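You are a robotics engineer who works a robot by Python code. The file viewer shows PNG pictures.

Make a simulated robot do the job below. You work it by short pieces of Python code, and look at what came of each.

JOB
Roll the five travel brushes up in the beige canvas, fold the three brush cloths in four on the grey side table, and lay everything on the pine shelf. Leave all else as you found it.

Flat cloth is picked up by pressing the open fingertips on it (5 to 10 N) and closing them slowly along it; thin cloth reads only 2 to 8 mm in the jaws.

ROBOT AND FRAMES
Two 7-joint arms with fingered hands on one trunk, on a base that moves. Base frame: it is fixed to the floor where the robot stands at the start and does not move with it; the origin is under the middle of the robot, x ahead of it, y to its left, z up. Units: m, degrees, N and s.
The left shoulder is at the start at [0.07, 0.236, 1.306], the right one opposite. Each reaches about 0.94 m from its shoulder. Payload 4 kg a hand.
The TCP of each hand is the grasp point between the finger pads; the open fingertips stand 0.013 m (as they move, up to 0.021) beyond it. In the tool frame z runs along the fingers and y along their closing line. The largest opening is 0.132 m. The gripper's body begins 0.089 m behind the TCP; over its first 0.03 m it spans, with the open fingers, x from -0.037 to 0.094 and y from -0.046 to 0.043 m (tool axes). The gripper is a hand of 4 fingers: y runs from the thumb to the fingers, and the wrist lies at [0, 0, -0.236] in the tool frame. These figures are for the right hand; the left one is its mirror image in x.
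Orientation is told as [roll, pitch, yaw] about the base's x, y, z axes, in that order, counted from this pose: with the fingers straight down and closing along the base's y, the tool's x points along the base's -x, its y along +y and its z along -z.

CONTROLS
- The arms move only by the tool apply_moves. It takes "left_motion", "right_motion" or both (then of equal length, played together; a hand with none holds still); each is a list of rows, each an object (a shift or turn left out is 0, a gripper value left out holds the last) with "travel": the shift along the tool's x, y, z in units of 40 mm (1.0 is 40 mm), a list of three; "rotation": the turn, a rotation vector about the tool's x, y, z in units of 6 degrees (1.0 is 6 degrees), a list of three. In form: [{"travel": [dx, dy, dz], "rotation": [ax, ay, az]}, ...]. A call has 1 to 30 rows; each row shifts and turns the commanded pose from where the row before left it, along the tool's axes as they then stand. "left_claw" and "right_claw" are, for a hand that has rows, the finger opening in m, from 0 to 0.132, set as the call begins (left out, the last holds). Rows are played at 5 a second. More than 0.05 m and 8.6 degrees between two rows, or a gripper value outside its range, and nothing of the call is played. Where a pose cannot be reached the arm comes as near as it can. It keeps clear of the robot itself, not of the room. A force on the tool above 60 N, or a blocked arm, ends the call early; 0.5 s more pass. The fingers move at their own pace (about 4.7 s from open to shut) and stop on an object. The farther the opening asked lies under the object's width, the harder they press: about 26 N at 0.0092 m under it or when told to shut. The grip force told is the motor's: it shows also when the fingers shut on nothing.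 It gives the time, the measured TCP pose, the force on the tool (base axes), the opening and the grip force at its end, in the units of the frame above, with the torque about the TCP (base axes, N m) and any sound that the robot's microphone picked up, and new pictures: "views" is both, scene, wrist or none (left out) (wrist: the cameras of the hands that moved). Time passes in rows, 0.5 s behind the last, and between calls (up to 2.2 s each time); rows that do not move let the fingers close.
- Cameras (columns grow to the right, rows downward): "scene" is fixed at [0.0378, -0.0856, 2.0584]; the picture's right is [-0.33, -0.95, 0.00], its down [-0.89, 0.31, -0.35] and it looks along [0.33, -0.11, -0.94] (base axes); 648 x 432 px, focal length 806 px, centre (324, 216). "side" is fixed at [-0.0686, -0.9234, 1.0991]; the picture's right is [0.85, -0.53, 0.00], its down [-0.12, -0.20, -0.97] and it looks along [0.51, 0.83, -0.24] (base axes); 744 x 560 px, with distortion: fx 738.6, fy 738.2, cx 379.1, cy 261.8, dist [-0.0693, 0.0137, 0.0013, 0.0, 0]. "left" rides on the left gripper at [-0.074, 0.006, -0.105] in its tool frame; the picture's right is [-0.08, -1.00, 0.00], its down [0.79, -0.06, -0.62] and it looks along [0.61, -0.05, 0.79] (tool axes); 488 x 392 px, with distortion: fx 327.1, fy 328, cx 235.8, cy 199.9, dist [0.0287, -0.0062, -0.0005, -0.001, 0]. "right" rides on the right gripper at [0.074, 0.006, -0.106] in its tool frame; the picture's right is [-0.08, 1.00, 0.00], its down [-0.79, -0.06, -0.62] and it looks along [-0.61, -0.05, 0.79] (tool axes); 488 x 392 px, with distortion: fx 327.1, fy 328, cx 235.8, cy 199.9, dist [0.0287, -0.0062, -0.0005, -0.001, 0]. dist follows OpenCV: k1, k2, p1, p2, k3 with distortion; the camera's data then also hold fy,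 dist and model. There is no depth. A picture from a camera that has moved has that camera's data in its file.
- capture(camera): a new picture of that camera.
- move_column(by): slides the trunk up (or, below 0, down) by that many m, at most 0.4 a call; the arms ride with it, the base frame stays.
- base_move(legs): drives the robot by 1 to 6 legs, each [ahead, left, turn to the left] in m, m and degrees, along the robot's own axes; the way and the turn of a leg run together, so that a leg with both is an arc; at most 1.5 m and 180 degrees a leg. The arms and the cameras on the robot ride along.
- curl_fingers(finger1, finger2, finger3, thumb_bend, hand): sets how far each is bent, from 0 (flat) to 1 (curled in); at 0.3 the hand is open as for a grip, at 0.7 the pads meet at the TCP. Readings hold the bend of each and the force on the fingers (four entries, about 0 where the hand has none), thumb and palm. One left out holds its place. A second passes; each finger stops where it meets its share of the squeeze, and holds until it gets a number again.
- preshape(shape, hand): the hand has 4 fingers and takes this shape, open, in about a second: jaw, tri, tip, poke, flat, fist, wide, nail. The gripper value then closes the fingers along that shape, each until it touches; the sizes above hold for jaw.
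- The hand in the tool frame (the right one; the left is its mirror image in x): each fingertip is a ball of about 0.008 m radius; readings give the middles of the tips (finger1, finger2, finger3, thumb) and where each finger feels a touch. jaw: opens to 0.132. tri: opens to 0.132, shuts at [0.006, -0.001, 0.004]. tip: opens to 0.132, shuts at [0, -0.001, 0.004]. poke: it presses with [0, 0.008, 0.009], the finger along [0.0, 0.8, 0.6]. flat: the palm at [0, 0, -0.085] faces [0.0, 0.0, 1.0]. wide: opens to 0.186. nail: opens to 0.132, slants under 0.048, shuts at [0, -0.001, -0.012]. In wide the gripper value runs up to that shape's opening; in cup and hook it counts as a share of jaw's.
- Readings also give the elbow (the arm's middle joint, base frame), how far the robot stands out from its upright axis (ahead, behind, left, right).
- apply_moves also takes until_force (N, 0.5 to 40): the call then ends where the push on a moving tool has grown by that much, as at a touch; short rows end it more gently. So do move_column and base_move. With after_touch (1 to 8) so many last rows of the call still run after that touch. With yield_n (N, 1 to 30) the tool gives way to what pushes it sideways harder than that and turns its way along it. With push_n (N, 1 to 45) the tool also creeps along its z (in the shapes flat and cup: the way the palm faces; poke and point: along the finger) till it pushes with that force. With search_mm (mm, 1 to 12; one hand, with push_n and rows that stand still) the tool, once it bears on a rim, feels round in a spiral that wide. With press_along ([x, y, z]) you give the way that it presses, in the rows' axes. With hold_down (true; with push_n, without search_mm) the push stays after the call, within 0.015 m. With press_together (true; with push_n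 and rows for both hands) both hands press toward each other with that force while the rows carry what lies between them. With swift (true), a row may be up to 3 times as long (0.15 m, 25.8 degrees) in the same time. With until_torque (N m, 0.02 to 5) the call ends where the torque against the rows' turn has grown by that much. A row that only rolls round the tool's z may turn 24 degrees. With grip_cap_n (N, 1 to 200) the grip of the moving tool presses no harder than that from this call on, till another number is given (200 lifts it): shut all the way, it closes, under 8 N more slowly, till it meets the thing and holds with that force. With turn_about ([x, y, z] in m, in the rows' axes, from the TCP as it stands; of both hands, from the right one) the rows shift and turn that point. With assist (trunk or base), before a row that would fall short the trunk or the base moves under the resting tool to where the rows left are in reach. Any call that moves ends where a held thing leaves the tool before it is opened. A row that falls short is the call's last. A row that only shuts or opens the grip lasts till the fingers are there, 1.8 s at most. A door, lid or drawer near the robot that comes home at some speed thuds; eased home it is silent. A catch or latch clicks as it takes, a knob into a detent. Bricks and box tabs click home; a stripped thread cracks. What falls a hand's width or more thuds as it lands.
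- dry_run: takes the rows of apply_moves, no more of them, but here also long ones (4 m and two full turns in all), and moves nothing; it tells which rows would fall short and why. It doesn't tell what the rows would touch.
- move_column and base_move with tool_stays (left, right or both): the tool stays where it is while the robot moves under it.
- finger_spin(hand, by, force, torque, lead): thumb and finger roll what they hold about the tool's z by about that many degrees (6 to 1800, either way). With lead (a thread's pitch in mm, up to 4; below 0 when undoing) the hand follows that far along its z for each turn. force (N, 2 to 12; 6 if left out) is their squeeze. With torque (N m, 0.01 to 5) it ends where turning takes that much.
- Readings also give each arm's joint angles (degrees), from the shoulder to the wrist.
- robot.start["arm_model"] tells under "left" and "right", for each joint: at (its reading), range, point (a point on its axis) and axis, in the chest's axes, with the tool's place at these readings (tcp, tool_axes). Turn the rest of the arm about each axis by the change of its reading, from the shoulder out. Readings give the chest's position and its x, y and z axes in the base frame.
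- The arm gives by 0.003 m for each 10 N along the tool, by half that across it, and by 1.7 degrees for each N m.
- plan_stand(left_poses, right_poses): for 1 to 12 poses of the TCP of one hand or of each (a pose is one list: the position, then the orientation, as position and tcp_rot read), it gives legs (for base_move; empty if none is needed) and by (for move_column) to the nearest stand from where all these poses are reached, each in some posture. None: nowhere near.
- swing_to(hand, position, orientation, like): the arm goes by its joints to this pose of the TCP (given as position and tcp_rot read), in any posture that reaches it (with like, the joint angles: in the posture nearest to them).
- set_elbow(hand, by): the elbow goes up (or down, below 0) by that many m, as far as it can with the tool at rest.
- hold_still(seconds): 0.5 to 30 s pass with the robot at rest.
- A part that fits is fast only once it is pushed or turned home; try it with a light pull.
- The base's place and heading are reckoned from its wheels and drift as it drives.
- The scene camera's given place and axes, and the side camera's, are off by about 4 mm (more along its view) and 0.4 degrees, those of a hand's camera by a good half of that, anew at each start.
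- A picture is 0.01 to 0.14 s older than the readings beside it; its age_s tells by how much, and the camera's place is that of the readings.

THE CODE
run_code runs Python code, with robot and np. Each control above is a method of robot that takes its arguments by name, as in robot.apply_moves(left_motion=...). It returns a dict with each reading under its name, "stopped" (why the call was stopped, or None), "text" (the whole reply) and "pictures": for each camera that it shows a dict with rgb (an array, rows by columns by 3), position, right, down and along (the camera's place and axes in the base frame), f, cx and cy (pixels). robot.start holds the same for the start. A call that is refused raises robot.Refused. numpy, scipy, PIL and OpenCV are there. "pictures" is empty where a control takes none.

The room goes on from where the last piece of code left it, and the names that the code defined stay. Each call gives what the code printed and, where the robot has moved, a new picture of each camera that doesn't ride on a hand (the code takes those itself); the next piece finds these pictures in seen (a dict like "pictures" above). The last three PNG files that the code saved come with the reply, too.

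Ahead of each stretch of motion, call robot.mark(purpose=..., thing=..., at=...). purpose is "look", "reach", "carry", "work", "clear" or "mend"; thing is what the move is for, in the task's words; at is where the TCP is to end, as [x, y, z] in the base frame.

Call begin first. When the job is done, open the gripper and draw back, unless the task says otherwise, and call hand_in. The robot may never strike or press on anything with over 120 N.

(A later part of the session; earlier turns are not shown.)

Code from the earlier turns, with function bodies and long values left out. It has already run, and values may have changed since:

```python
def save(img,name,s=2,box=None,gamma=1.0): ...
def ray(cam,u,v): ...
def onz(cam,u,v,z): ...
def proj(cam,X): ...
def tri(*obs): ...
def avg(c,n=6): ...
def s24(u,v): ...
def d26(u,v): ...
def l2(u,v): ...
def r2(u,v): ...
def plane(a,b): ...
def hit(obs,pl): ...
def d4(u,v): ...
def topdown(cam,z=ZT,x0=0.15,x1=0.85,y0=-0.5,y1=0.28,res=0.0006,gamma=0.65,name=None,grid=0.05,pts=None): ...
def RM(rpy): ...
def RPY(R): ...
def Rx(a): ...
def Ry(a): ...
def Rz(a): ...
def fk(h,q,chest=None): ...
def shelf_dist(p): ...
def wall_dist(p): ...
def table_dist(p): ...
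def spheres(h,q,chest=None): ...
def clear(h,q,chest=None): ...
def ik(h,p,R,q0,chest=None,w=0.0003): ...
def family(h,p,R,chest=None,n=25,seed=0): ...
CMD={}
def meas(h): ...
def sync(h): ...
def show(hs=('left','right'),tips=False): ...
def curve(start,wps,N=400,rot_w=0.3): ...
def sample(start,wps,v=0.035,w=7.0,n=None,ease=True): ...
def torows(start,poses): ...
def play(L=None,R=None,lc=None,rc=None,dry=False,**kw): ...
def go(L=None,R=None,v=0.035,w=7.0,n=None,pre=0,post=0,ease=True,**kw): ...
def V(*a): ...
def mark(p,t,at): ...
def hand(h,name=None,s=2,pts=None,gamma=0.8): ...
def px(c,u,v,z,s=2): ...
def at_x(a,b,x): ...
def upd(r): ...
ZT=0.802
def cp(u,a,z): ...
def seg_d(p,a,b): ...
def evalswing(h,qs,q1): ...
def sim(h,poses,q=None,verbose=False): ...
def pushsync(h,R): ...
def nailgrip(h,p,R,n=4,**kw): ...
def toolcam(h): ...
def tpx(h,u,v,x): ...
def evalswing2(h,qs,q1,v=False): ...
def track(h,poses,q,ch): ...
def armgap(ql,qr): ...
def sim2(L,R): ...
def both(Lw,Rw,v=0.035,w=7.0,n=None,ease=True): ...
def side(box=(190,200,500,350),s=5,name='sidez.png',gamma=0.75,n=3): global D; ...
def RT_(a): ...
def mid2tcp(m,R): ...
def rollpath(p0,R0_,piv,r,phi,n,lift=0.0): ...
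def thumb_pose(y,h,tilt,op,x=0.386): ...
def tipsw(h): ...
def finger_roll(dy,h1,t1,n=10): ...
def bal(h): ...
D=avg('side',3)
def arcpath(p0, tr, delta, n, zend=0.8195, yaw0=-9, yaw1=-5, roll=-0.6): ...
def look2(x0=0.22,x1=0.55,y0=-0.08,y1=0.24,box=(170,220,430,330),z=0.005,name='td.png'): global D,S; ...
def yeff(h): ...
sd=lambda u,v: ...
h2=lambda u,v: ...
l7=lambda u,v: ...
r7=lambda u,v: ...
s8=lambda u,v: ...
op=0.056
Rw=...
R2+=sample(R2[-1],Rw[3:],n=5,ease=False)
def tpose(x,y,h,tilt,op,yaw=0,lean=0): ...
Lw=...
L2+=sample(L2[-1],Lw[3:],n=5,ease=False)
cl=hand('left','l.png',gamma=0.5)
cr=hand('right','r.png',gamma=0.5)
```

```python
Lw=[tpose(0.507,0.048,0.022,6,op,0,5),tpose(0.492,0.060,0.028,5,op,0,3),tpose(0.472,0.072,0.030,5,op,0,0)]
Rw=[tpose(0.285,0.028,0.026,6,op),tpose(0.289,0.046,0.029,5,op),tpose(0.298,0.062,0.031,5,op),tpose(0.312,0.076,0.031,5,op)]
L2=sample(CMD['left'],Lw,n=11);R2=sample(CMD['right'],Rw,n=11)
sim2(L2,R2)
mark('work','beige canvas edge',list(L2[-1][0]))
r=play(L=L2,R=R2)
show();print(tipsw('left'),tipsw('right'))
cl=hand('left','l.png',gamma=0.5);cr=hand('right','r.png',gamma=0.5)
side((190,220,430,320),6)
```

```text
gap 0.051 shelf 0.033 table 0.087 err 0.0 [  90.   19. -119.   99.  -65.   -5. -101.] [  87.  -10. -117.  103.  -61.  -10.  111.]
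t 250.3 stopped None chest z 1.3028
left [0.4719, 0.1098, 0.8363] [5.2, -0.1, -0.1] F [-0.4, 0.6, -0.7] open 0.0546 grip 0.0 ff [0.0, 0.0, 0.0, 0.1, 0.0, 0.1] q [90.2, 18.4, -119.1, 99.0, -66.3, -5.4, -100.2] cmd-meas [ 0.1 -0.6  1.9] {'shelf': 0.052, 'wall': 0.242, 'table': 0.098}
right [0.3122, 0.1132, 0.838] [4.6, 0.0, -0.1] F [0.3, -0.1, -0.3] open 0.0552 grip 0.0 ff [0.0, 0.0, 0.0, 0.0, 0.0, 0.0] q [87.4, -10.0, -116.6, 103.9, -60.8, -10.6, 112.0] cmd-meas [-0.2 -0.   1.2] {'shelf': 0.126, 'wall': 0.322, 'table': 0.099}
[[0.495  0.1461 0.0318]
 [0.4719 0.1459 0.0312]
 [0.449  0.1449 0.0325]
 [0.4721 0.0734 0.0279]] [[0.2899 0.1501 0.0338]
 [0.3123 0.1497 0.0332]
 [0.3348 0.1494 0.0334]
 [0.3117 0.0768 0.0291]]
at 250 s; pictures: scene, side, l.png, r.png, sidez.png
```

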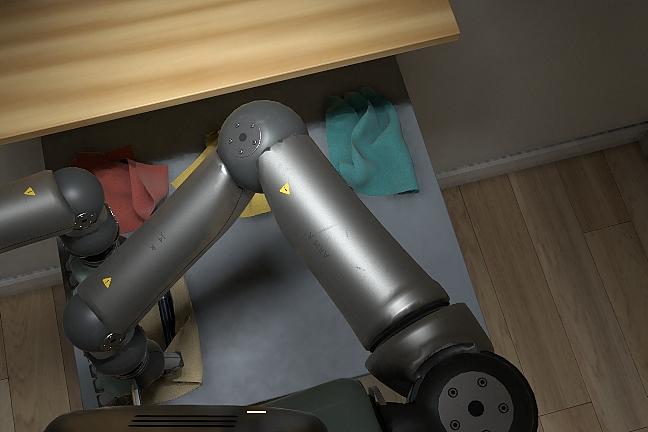

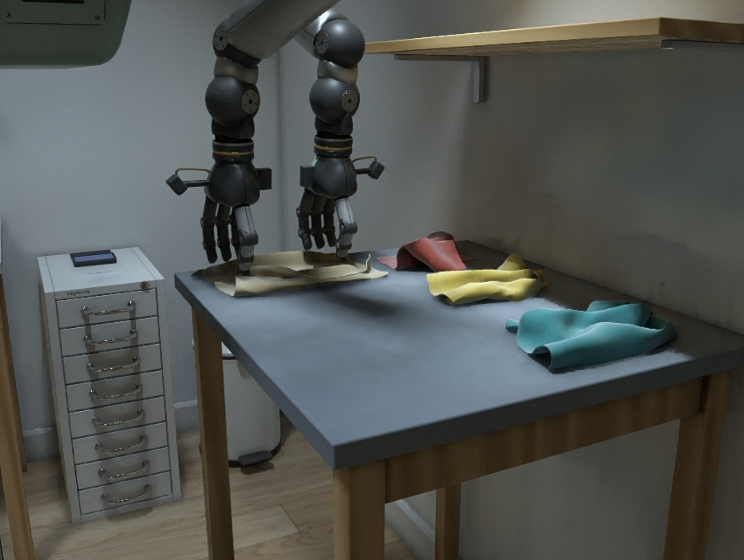

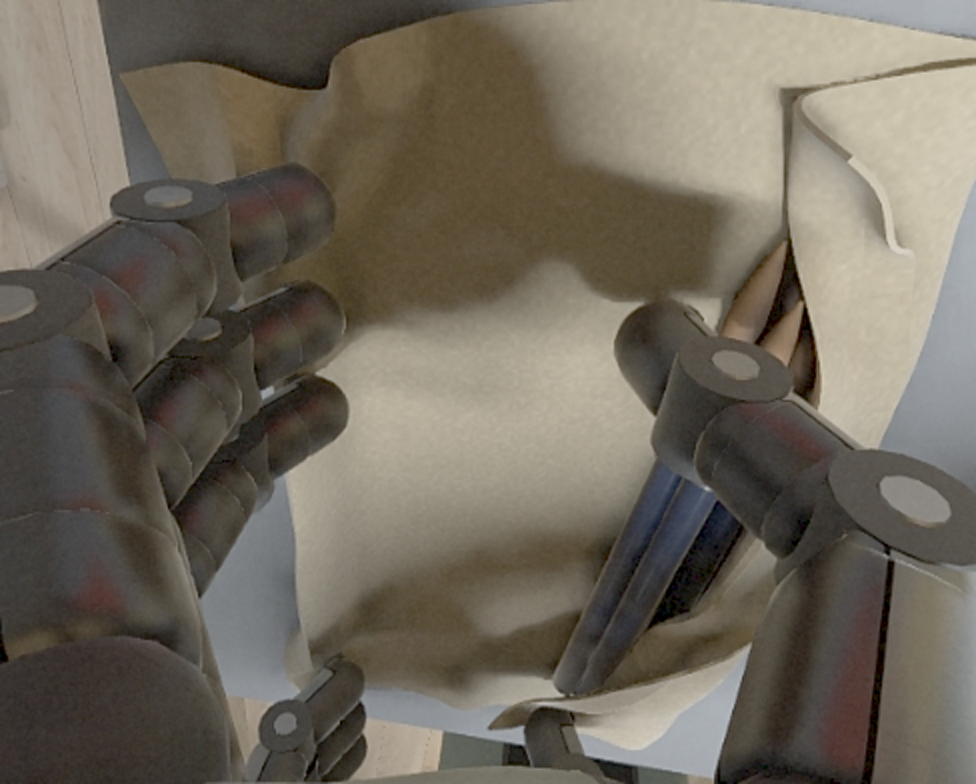

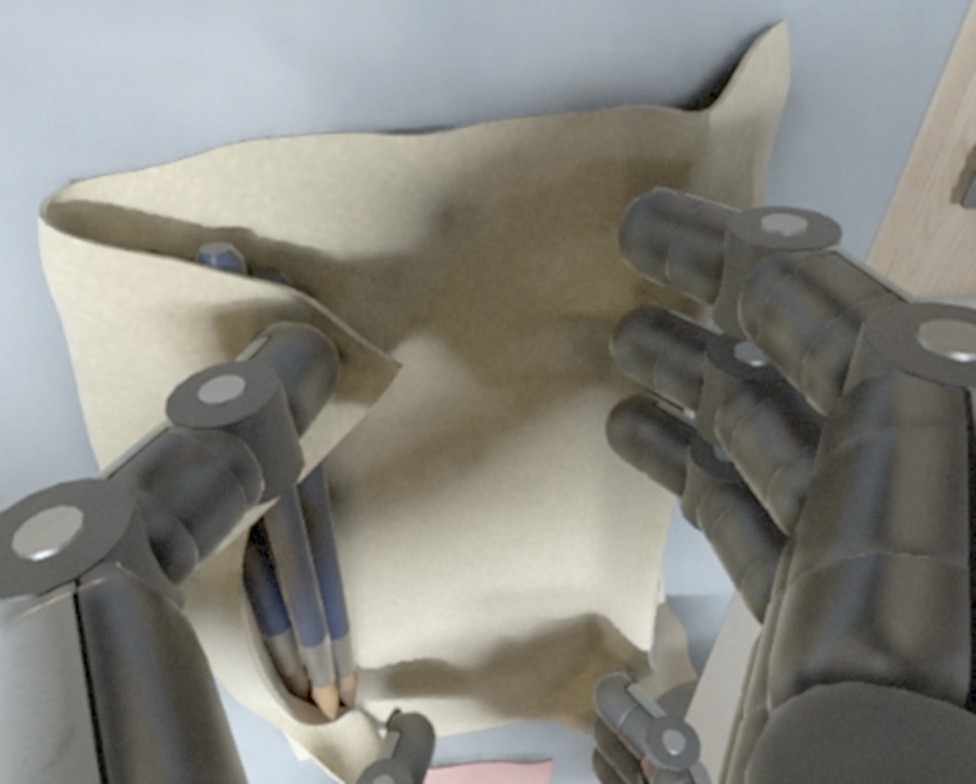

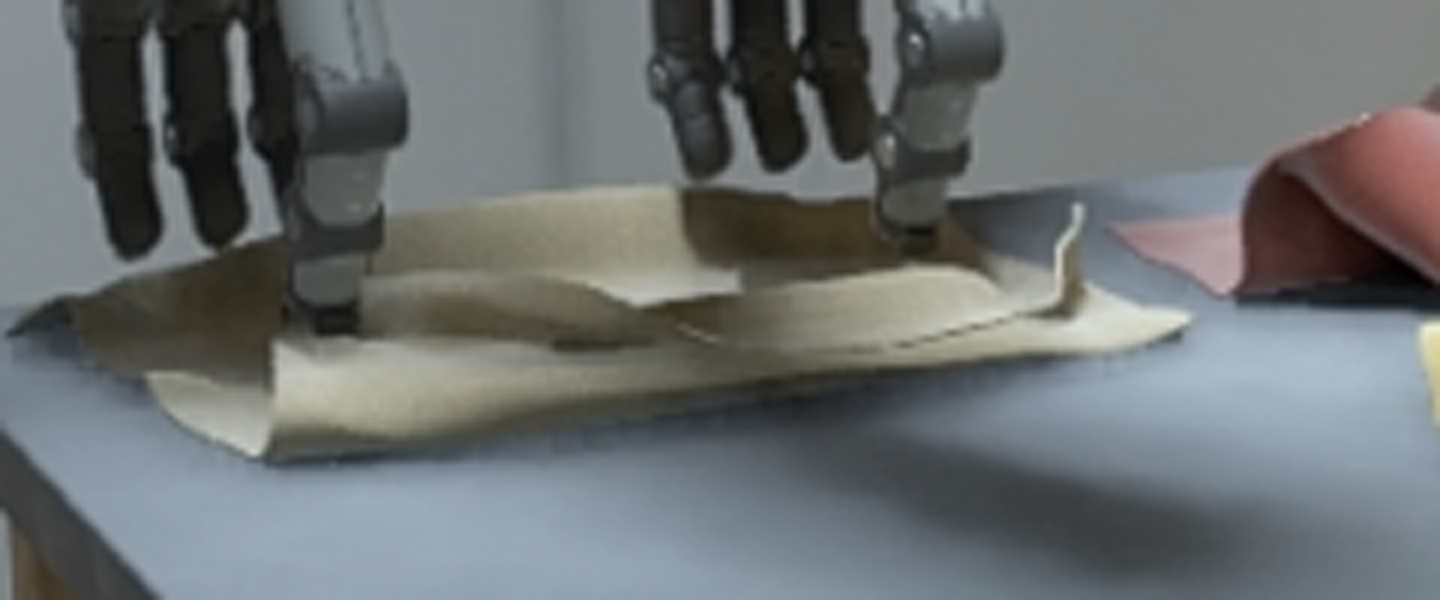

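```python
pl=CMD['left'][0]
Lw=[(pl+V(-0.002,0.04,0.03),None),(V(0.46,0.25,0.885),RM([0,0,0]))]
L2=sample(CMD['left'],Lw,n=8)
Rw=[tpose(0.316,0.060,0.031,5,op),tpose(0.335,0.054,0.030,5,op),tpose(0.38,0.053,0.030,5,op),tpose(0.425,0.054,0.029,5,op,0,1)]
R2=sample(CMD['right'],Rw[:1],n=3,ease=False);R2+=sample(R2[-1],Rw[1:],n=13)
L2=L2+[L2[-1]]*(len(R2)-len(L2))
sim2(L2,R2)
mark('work','beige canvas edge',list(R2[-1][0]))
r=play(L=L2,R=R2)
show();print(tipsw('right'))
cr=hand('right','r.png',gamma=0.5)
side((190,220,430,320),6)
```

```text
gap 0.052 shelf 0.05 table 0.097 err 0.0 [  99.   46. -122.  112.  -63.   -3. -117.] [  90.   -4. -119.   91.  -57.   -2.   95.]
t 254.0 stopped None chest z 1.3051
left [0.4598, 0.25, 0.8852] [0.0, -0.2, -0.1] F [-0.4, 0.7, -0.7] open 0.0546 grip 0.0 ff [0.1, 0.0, 0.0, 0.1, 0.0, 0.0] q [99.5, 45.7, -123.4, 112.8, -62.8, -4.2, -115.9] cmd-meas [ 0.2  0.  -0.2] {'shelf': 0.102, 'wall': 0.265, 'table': 0.151}
right [0.4251, 0.0909, 0.8355] [4.7, -0.8, -0.1] F [-0.4, 0.1, -0.4] open 0.0552 grip 0.0 ff [0.1, 0.1, 0.0, 0.0, 0.1, 0.0] q [89.5, -4.1, -119.0, 91.4, -56.4, -2.7, 95.2] cmd-meas [-0.2  0.3  1.7] {'shelf': 0.102, 'wall': 0.312, 'table': 0.096}
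[[0.4028 0.1278 0.031 ]
 [0.4252 0.1274 0.0308]
 [0.4477 0.1271 0.0313]
 [0.4247 0.0545 0.0266]]
at 254 s; pictures: scene, side, r.png, sidez.png
```

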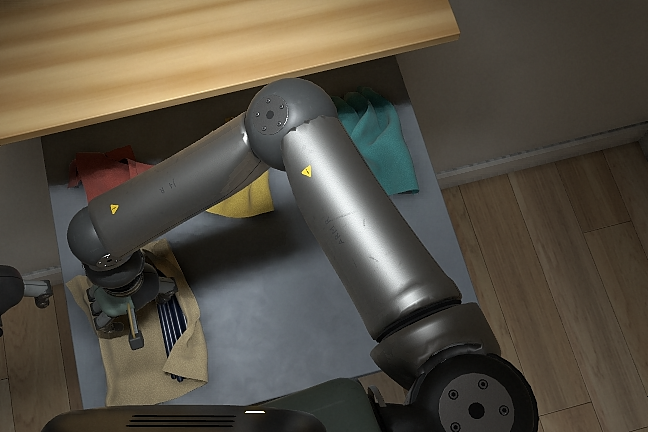

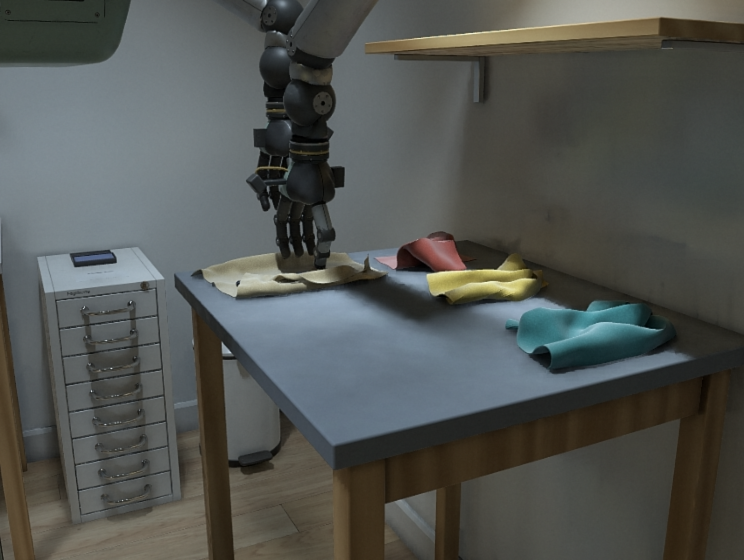

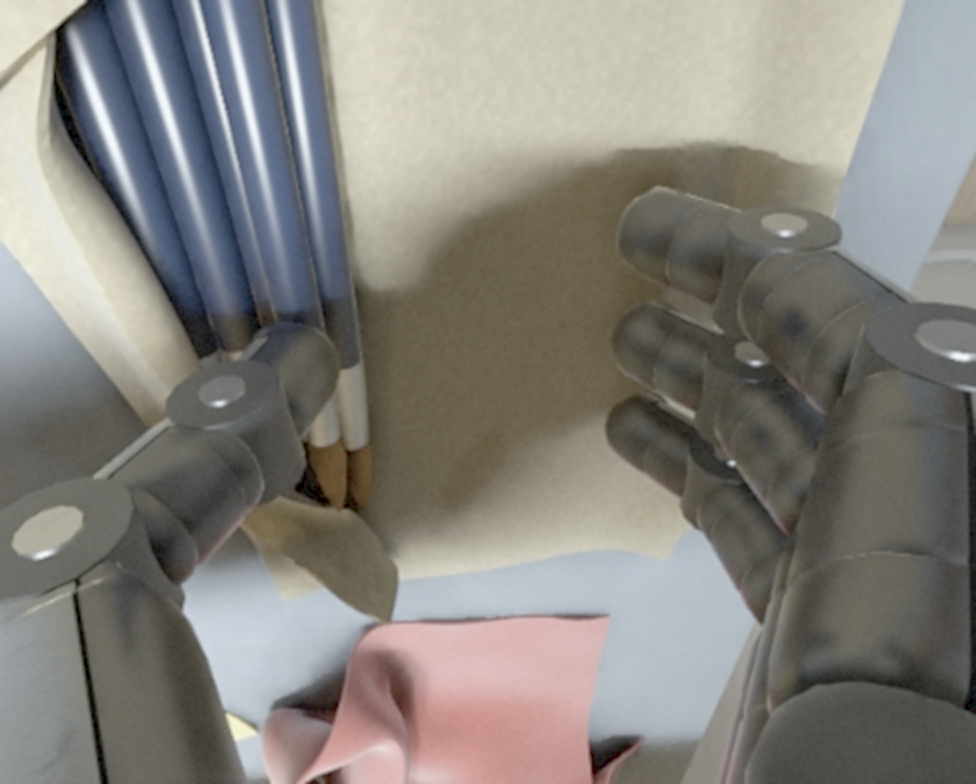

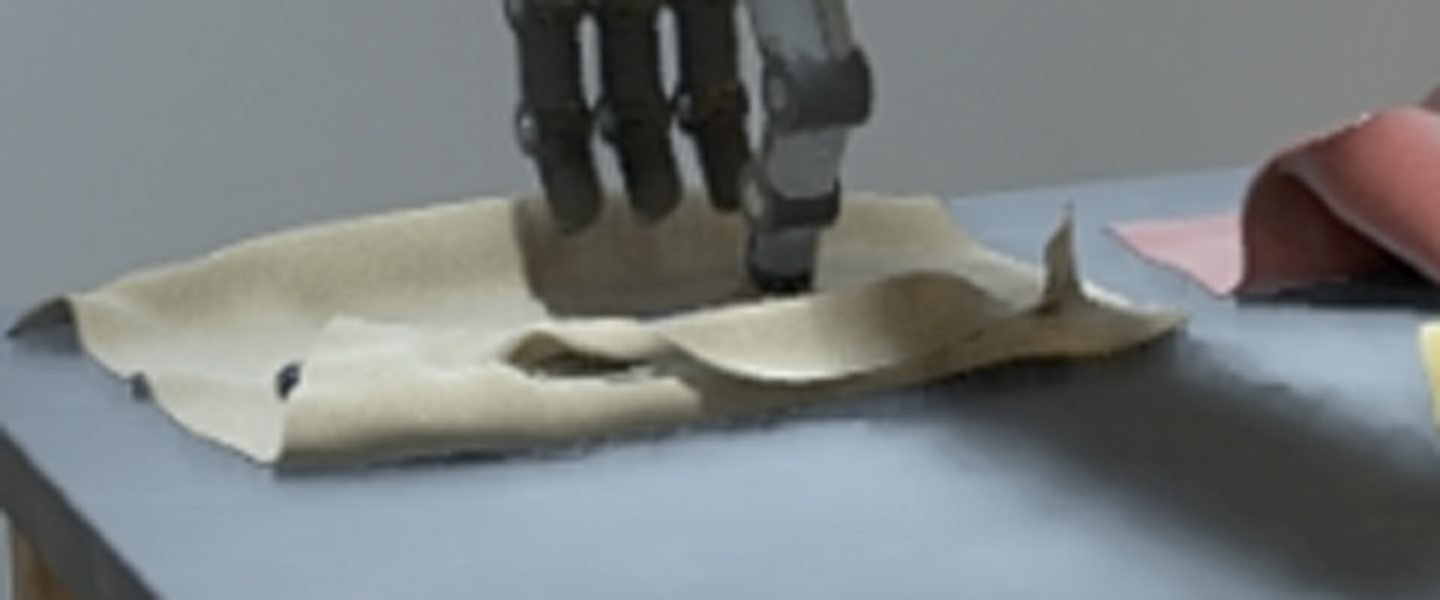

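```python
S=avg('scene',5)
topdown(S,ZT+0.012,0.25,0.56,-0.03,0.22,0.0003,grid=0.02,gamma=0.6,name='td.png')
side((225,250,400,305),9)
```

```text
at 254 s; pictures: td.png, sidez.png
```

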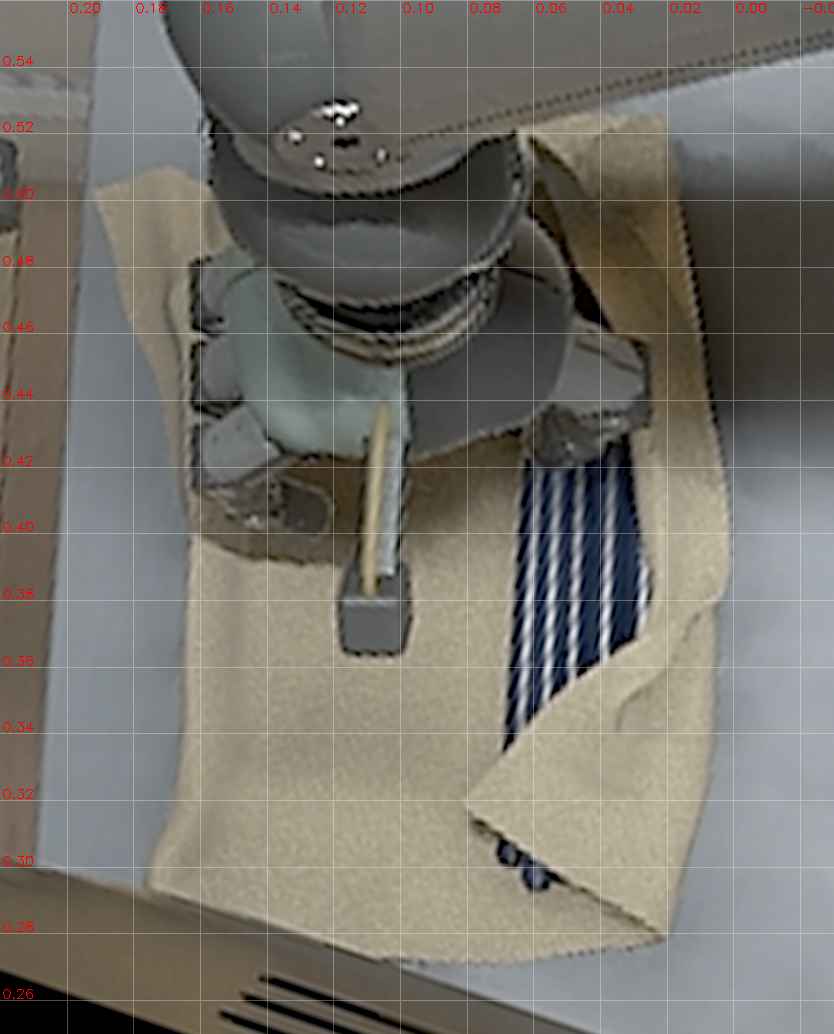

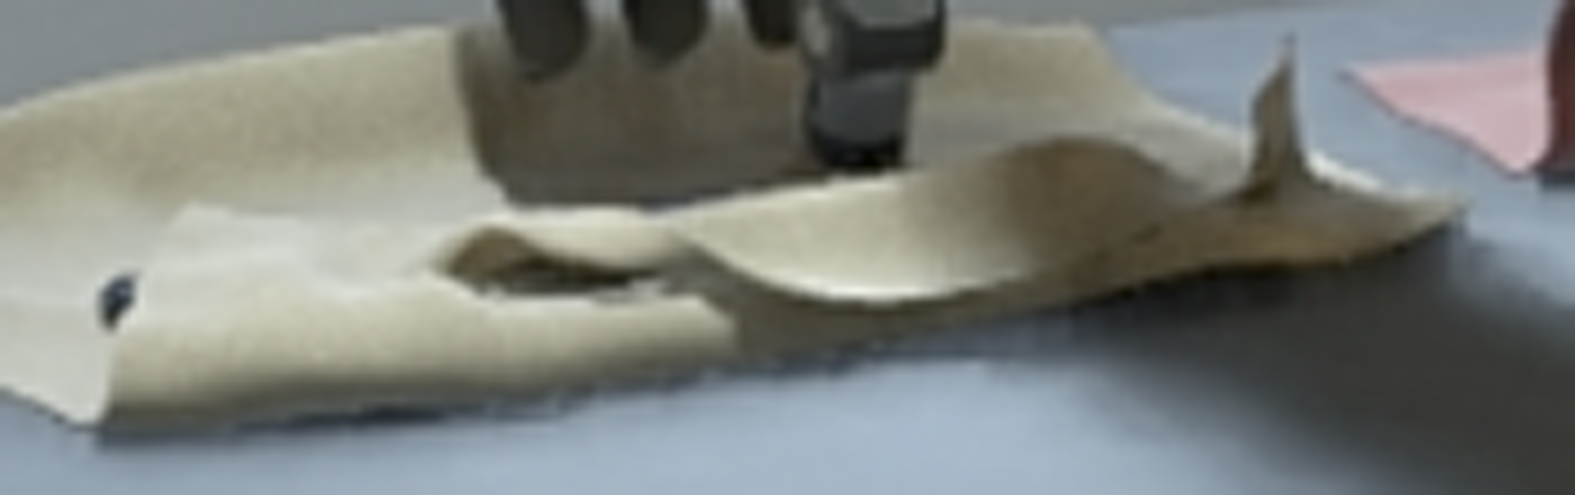

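```python
s9=lambda u,v:((u+.5)/9-.5+225,(v+.5)/9-.5+250)
save(cr['rgb'],'r2.png',10,box=(100,220,220,330),gamma=0.6)
side((350,245,400,285),22,name='b.png')
print('tip',tri((cr,*h2(390,622)),(D,*s9(1288,50))))
print('tip via old left',tri((cl,*h2(850,160)),(D,*s9(1288,50))))
print('base',tri((cl,*h2(910,255)),(D,*s9(1245,195))))
print('curl',tri((cl,*h2(797,100)),(D,*s9(1305,170))))
print('near corner',tri((S,*proj(S,V(0.318,0.080,ZT+0.012)[None])[0]),(D,*s9(185,205))))
```

```text
tip (array([0.5179, 0.06  , 0.8305]), [0.0015, 0.0015])
tip via old left (array([0.5157, 0.0543, 0.8332]), [0.0003, 0.0003])
base (array([0.4932, 0.0281, 0.8155]), [0.0018, 0.0018])
curl (array([0.5195, 0.0565, 0.8104]), [0.0005, 0.0005])
near corner (array([0.3167, 0.0779, 0.8265]), [0.0015, 0.0015])
at 254 s; pictures: r2.png, b.png
```

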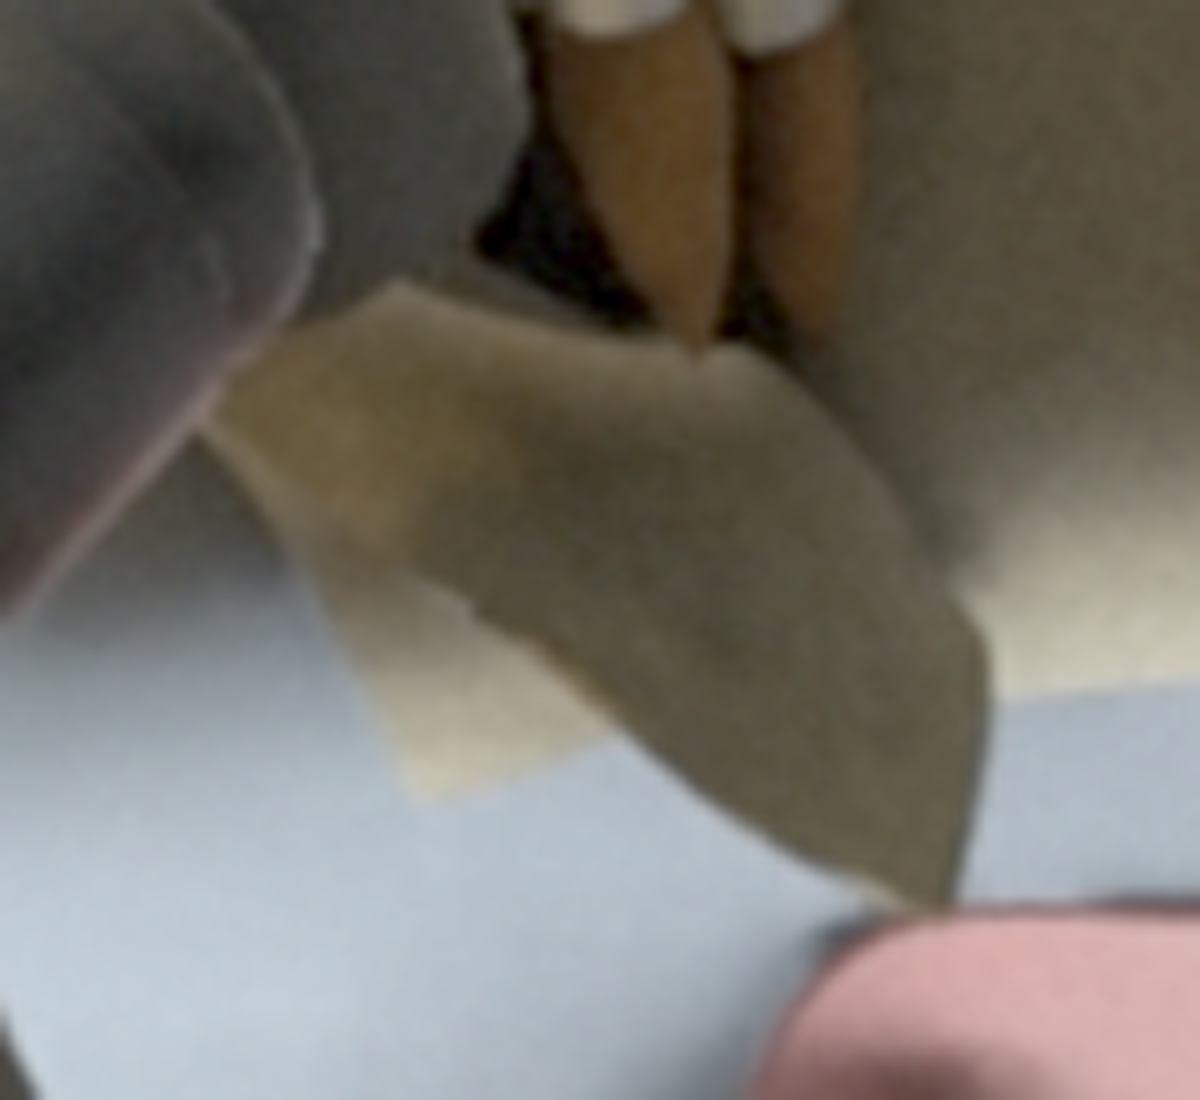

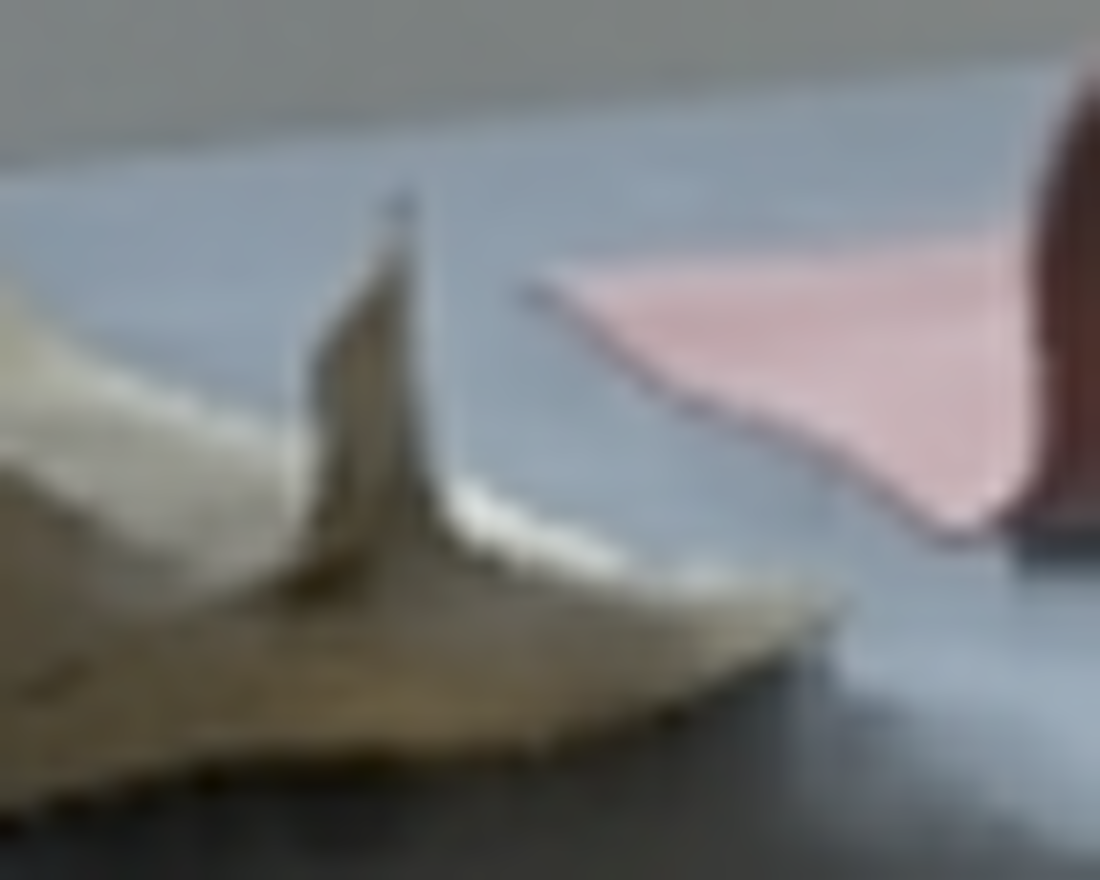

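```python
def ony(cam,u,v,y):
    o,d=ray(cam,u,v);return (o+d*(y-o[1])/d[1]-[0,0,ZT]).round(4)
for (u,v),y in [((440,265),0.045),((490,230),0.04),((600,262),0.02),((690,235),0.008),((760,280),0.003),((850,302),0.002),((950,292),0.003),((1030,275),0.008),((1130,240),0.018),((1230,200),0.028)]:
    print((u,v),ony(D,*s9(u,v),y))
print('fold base',[onz(D,*s9(u,v),ZT).round(3) for u,v in [(110,435),(400,410),(700,372),(900,345),(1200,280),(1400,258)]])
print('fold top',ony(D,*s9(690,298),0.012),ony(D,*s9(480,300),0.015))
```

```text
(440, 265) [0.349  0.045  0.0176]
(490, 230) [0.3559 0.04   0.0237]
(600, 262) [0.366  0.02   0.0214]
(690, 235) [0.3764 0.008  0.0272]
(760, 280) [0.3861 0.003  0.0195]
(850, 302) [0.4017 0.002  0.0138]
(950, 292) [0.4205 0.003  0.0126]
(1030, 275) [0.438  0.008  0.0118]
(1130, 240) [0.4627 0.018  0.0121]
(1230, 200) [0.488  0.028  0.0134]
fold base [array([0.289, 0.038, 0.802]), array([0.333, 0.027, 0.802]), array([0.384, 0.022, 0.802]), array([0.419, 0.019, 0.802]), array([0.482, 0.028, 0.802]), array([0.519, 0.023, 0.802])]
fold top [0.378  0.012  0.0156] [0.3427 0.015  0.0196]
at 254 s; pictures: none, as the robot has not moved
```

```python
Rw=[tpose(0.415,0.040,0.046,9,op),tpose(0.385,-0.008,0.040,14,op),tpose(0.379,-0.012,0.0225,14,op),tpose(0.379,0.002,0.020,14,op),tpose(0.380,0.016,0.0205,14,op)]
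R2=sample(CMD['right'],Rw[:3],n=9);R2+=sample(R2[-1],Rw[3:],n=5,ease=False)
sim('right',R2)
mark('mend','beige canvas edge',list(R2[-1][0]))
r=play(R=R2)
show(('right',));print(tipsw('right'))
cr=hand('right','r.png',gamma=0.5)
side((225,240,400,305),8)
```

```text
sim right end q [  88.   10. -120.  108.  -48.  -12.   93.] err 0.0 {'shelf': 0.102, 'wall': 0.303, 'table': 0.091}
t 257.4 stopped None chest z 1.3043
right [0.3806, 0.0518, 0.8327] [13.5, 0.1, -0.3] F [0.0, 0.0, -0.3] open 0.0552 grip 0.0 ff [0.1, 0.0, 0.0, 0.0, 0.0, 0.1] q [88.1, 9.5, -120.2, 108.3, -47.5, -12.4, 93.9] cmd-meas [-0.6 -0.1  1.7] {'shelf': 0.106, 'wall': 0.304, 'table': 0.091}
[[0.3584 0.0886 0.0342]
 [0.3808 0.0882 0.0336]
 [0.4033 0.0879 0.0337]
 [0.38   0.0169 0.0183]]
at 258 s; pictures: scene, side, r.png, sidez.png
```

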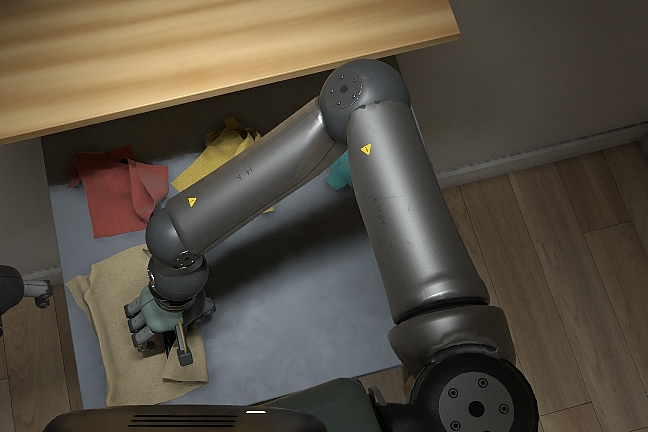

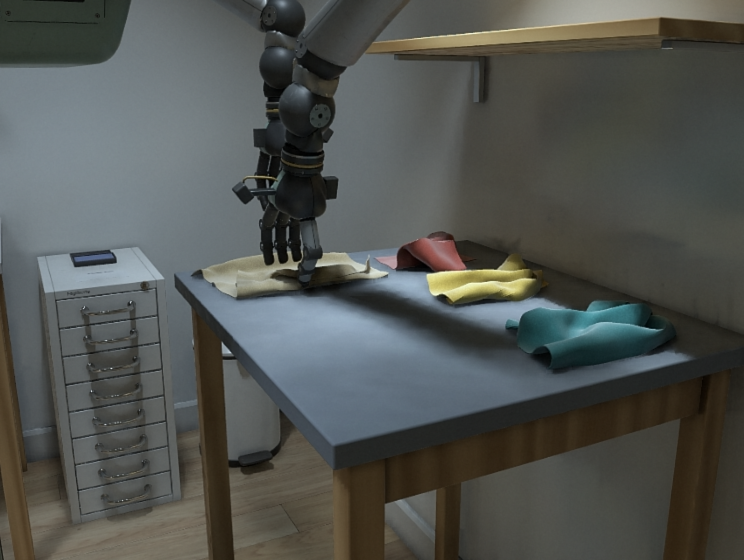

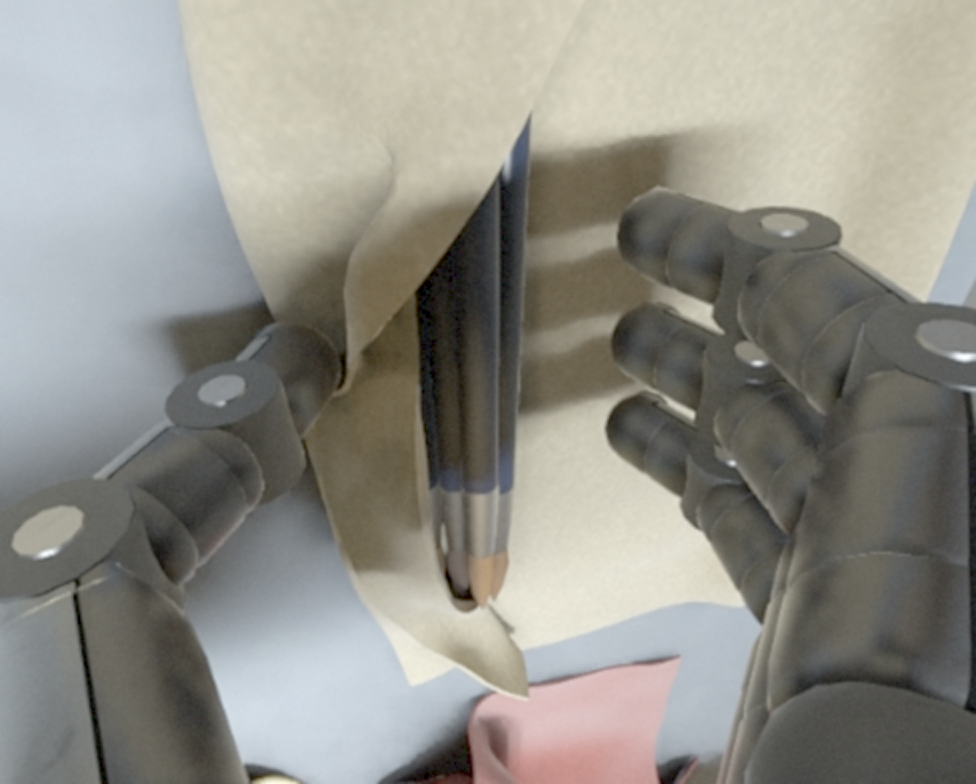

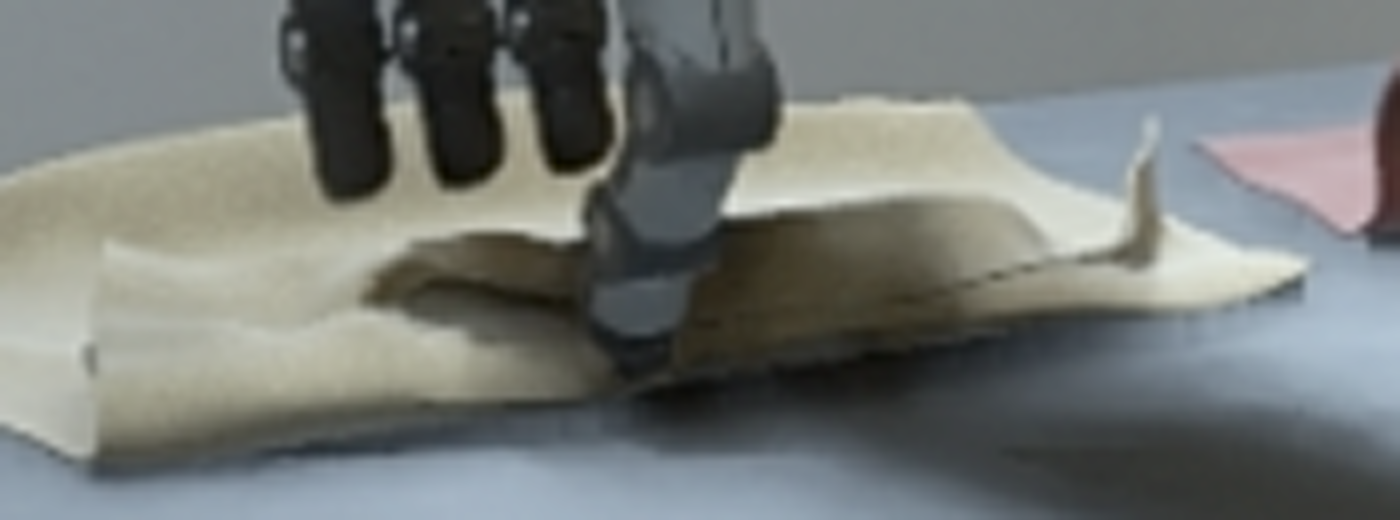

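```python
Rw=[tpose(0.380,0.028,0.0225,12,op),tpose(0.381,0.042,0.029,9,op),tpose(0.383,0.060,0.0305,7,op)]
R2=sample(CMD['right'],Rw,n=8)
mark('work','beige canvas edge',list(R2[-1][0]))
r=play(R=R2)
show(('right',));print(tipsw('right'))
cr=hand('right','r.png',gamma=0.5)
side((225,240,400,305),8)
```

```text
t 259.6 stopped None chest z 1.3043
right [0.3829, 0.0972, 0.8394] [6.8, 0.0, -0.1] F [-0.1, 0.0, -0.2] open 0.0555 grip 0.1 ff [0.0, 0.1, 0.1, 0.0, 0.0, 0.0] q [88.4, -2.9, -117.1, 98.6, -56.7, -6.9, 99.9] cmd-meas [ 0.1 -0.3  0.6] {'shelf': 0.117, 'wall': 0.311, 'table': 0.1}
[[0.3606 0.1341 0.0366]
 [0.383  0.1337 0.036 ]
 [0.4055 0.1335 0.0362]
 [0.3824 0.0611 0.0291]]
at 260 s; pictures: scene, side, r.png, sidez.png
```

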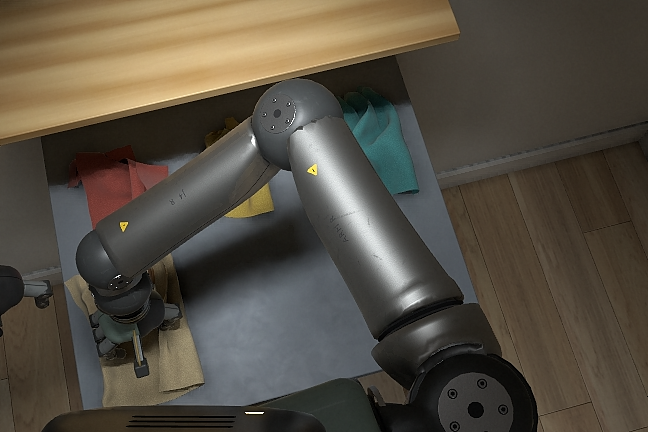

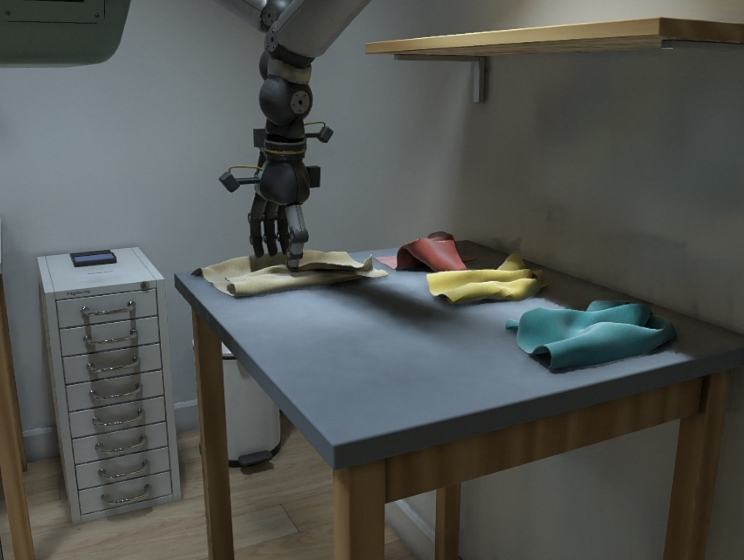

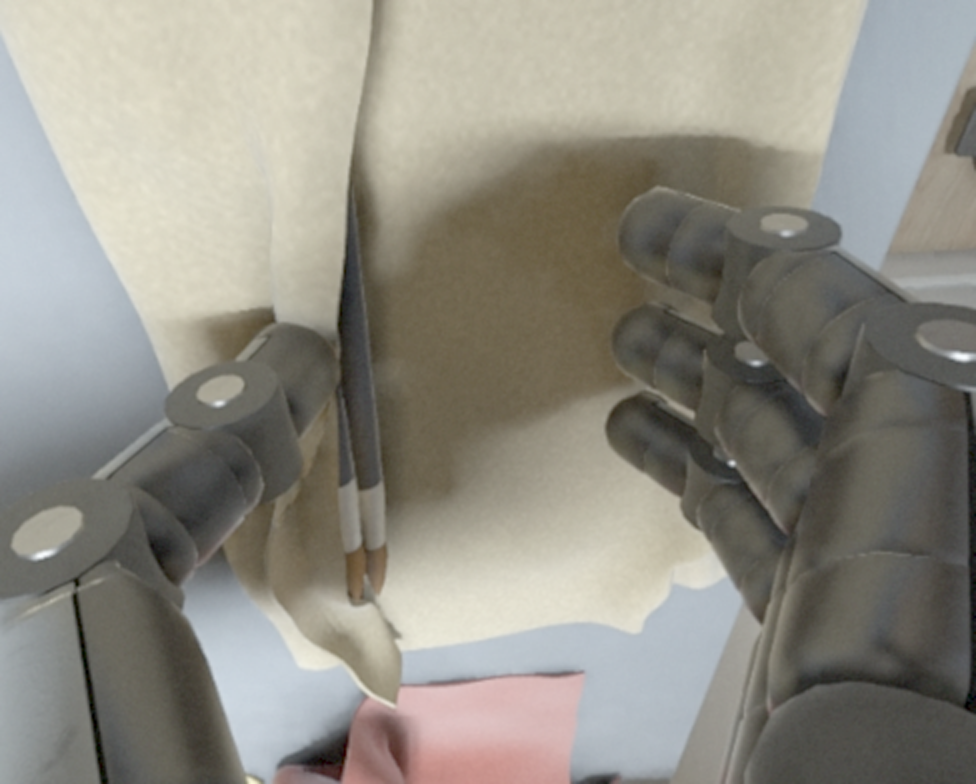

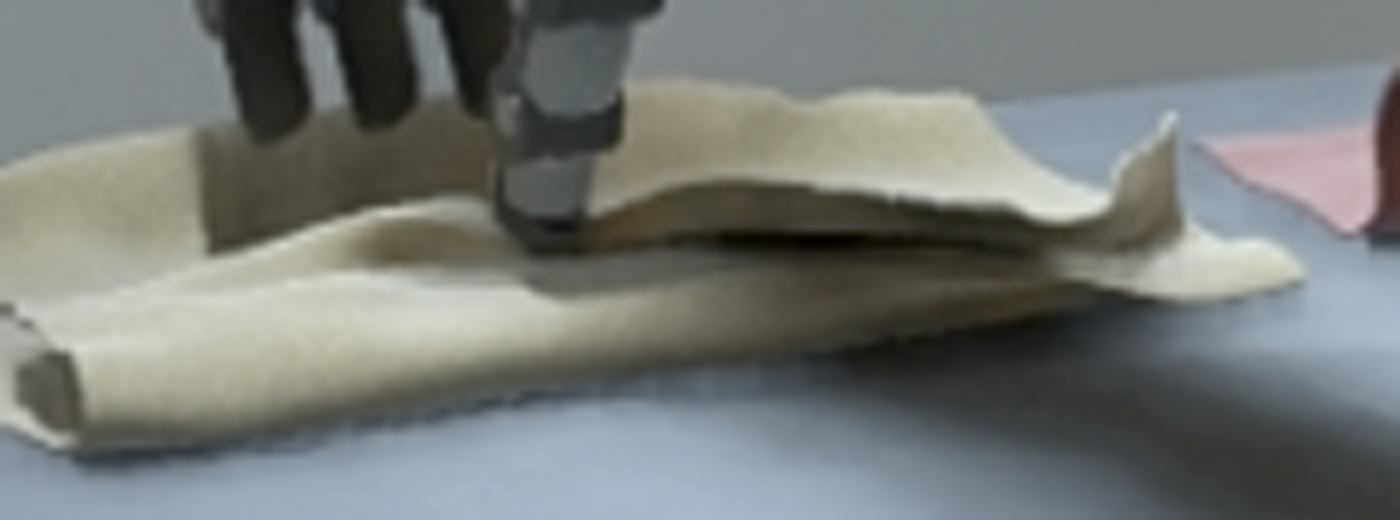

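```python
save(cr['rgb'],'r2.png',6,box=(70,110,230,370),gamma=0.55)
side((265,245,385,290),13)
S=avg('scene',5)
topdown(S,ZT+0.02,0.25,0.56,-0.01,0.16,0.0003,grid=0.02,gamma=0.6,name='td.png')
```

```text
at 260 s; pictures: r2.png, sidez.png, td.png
```

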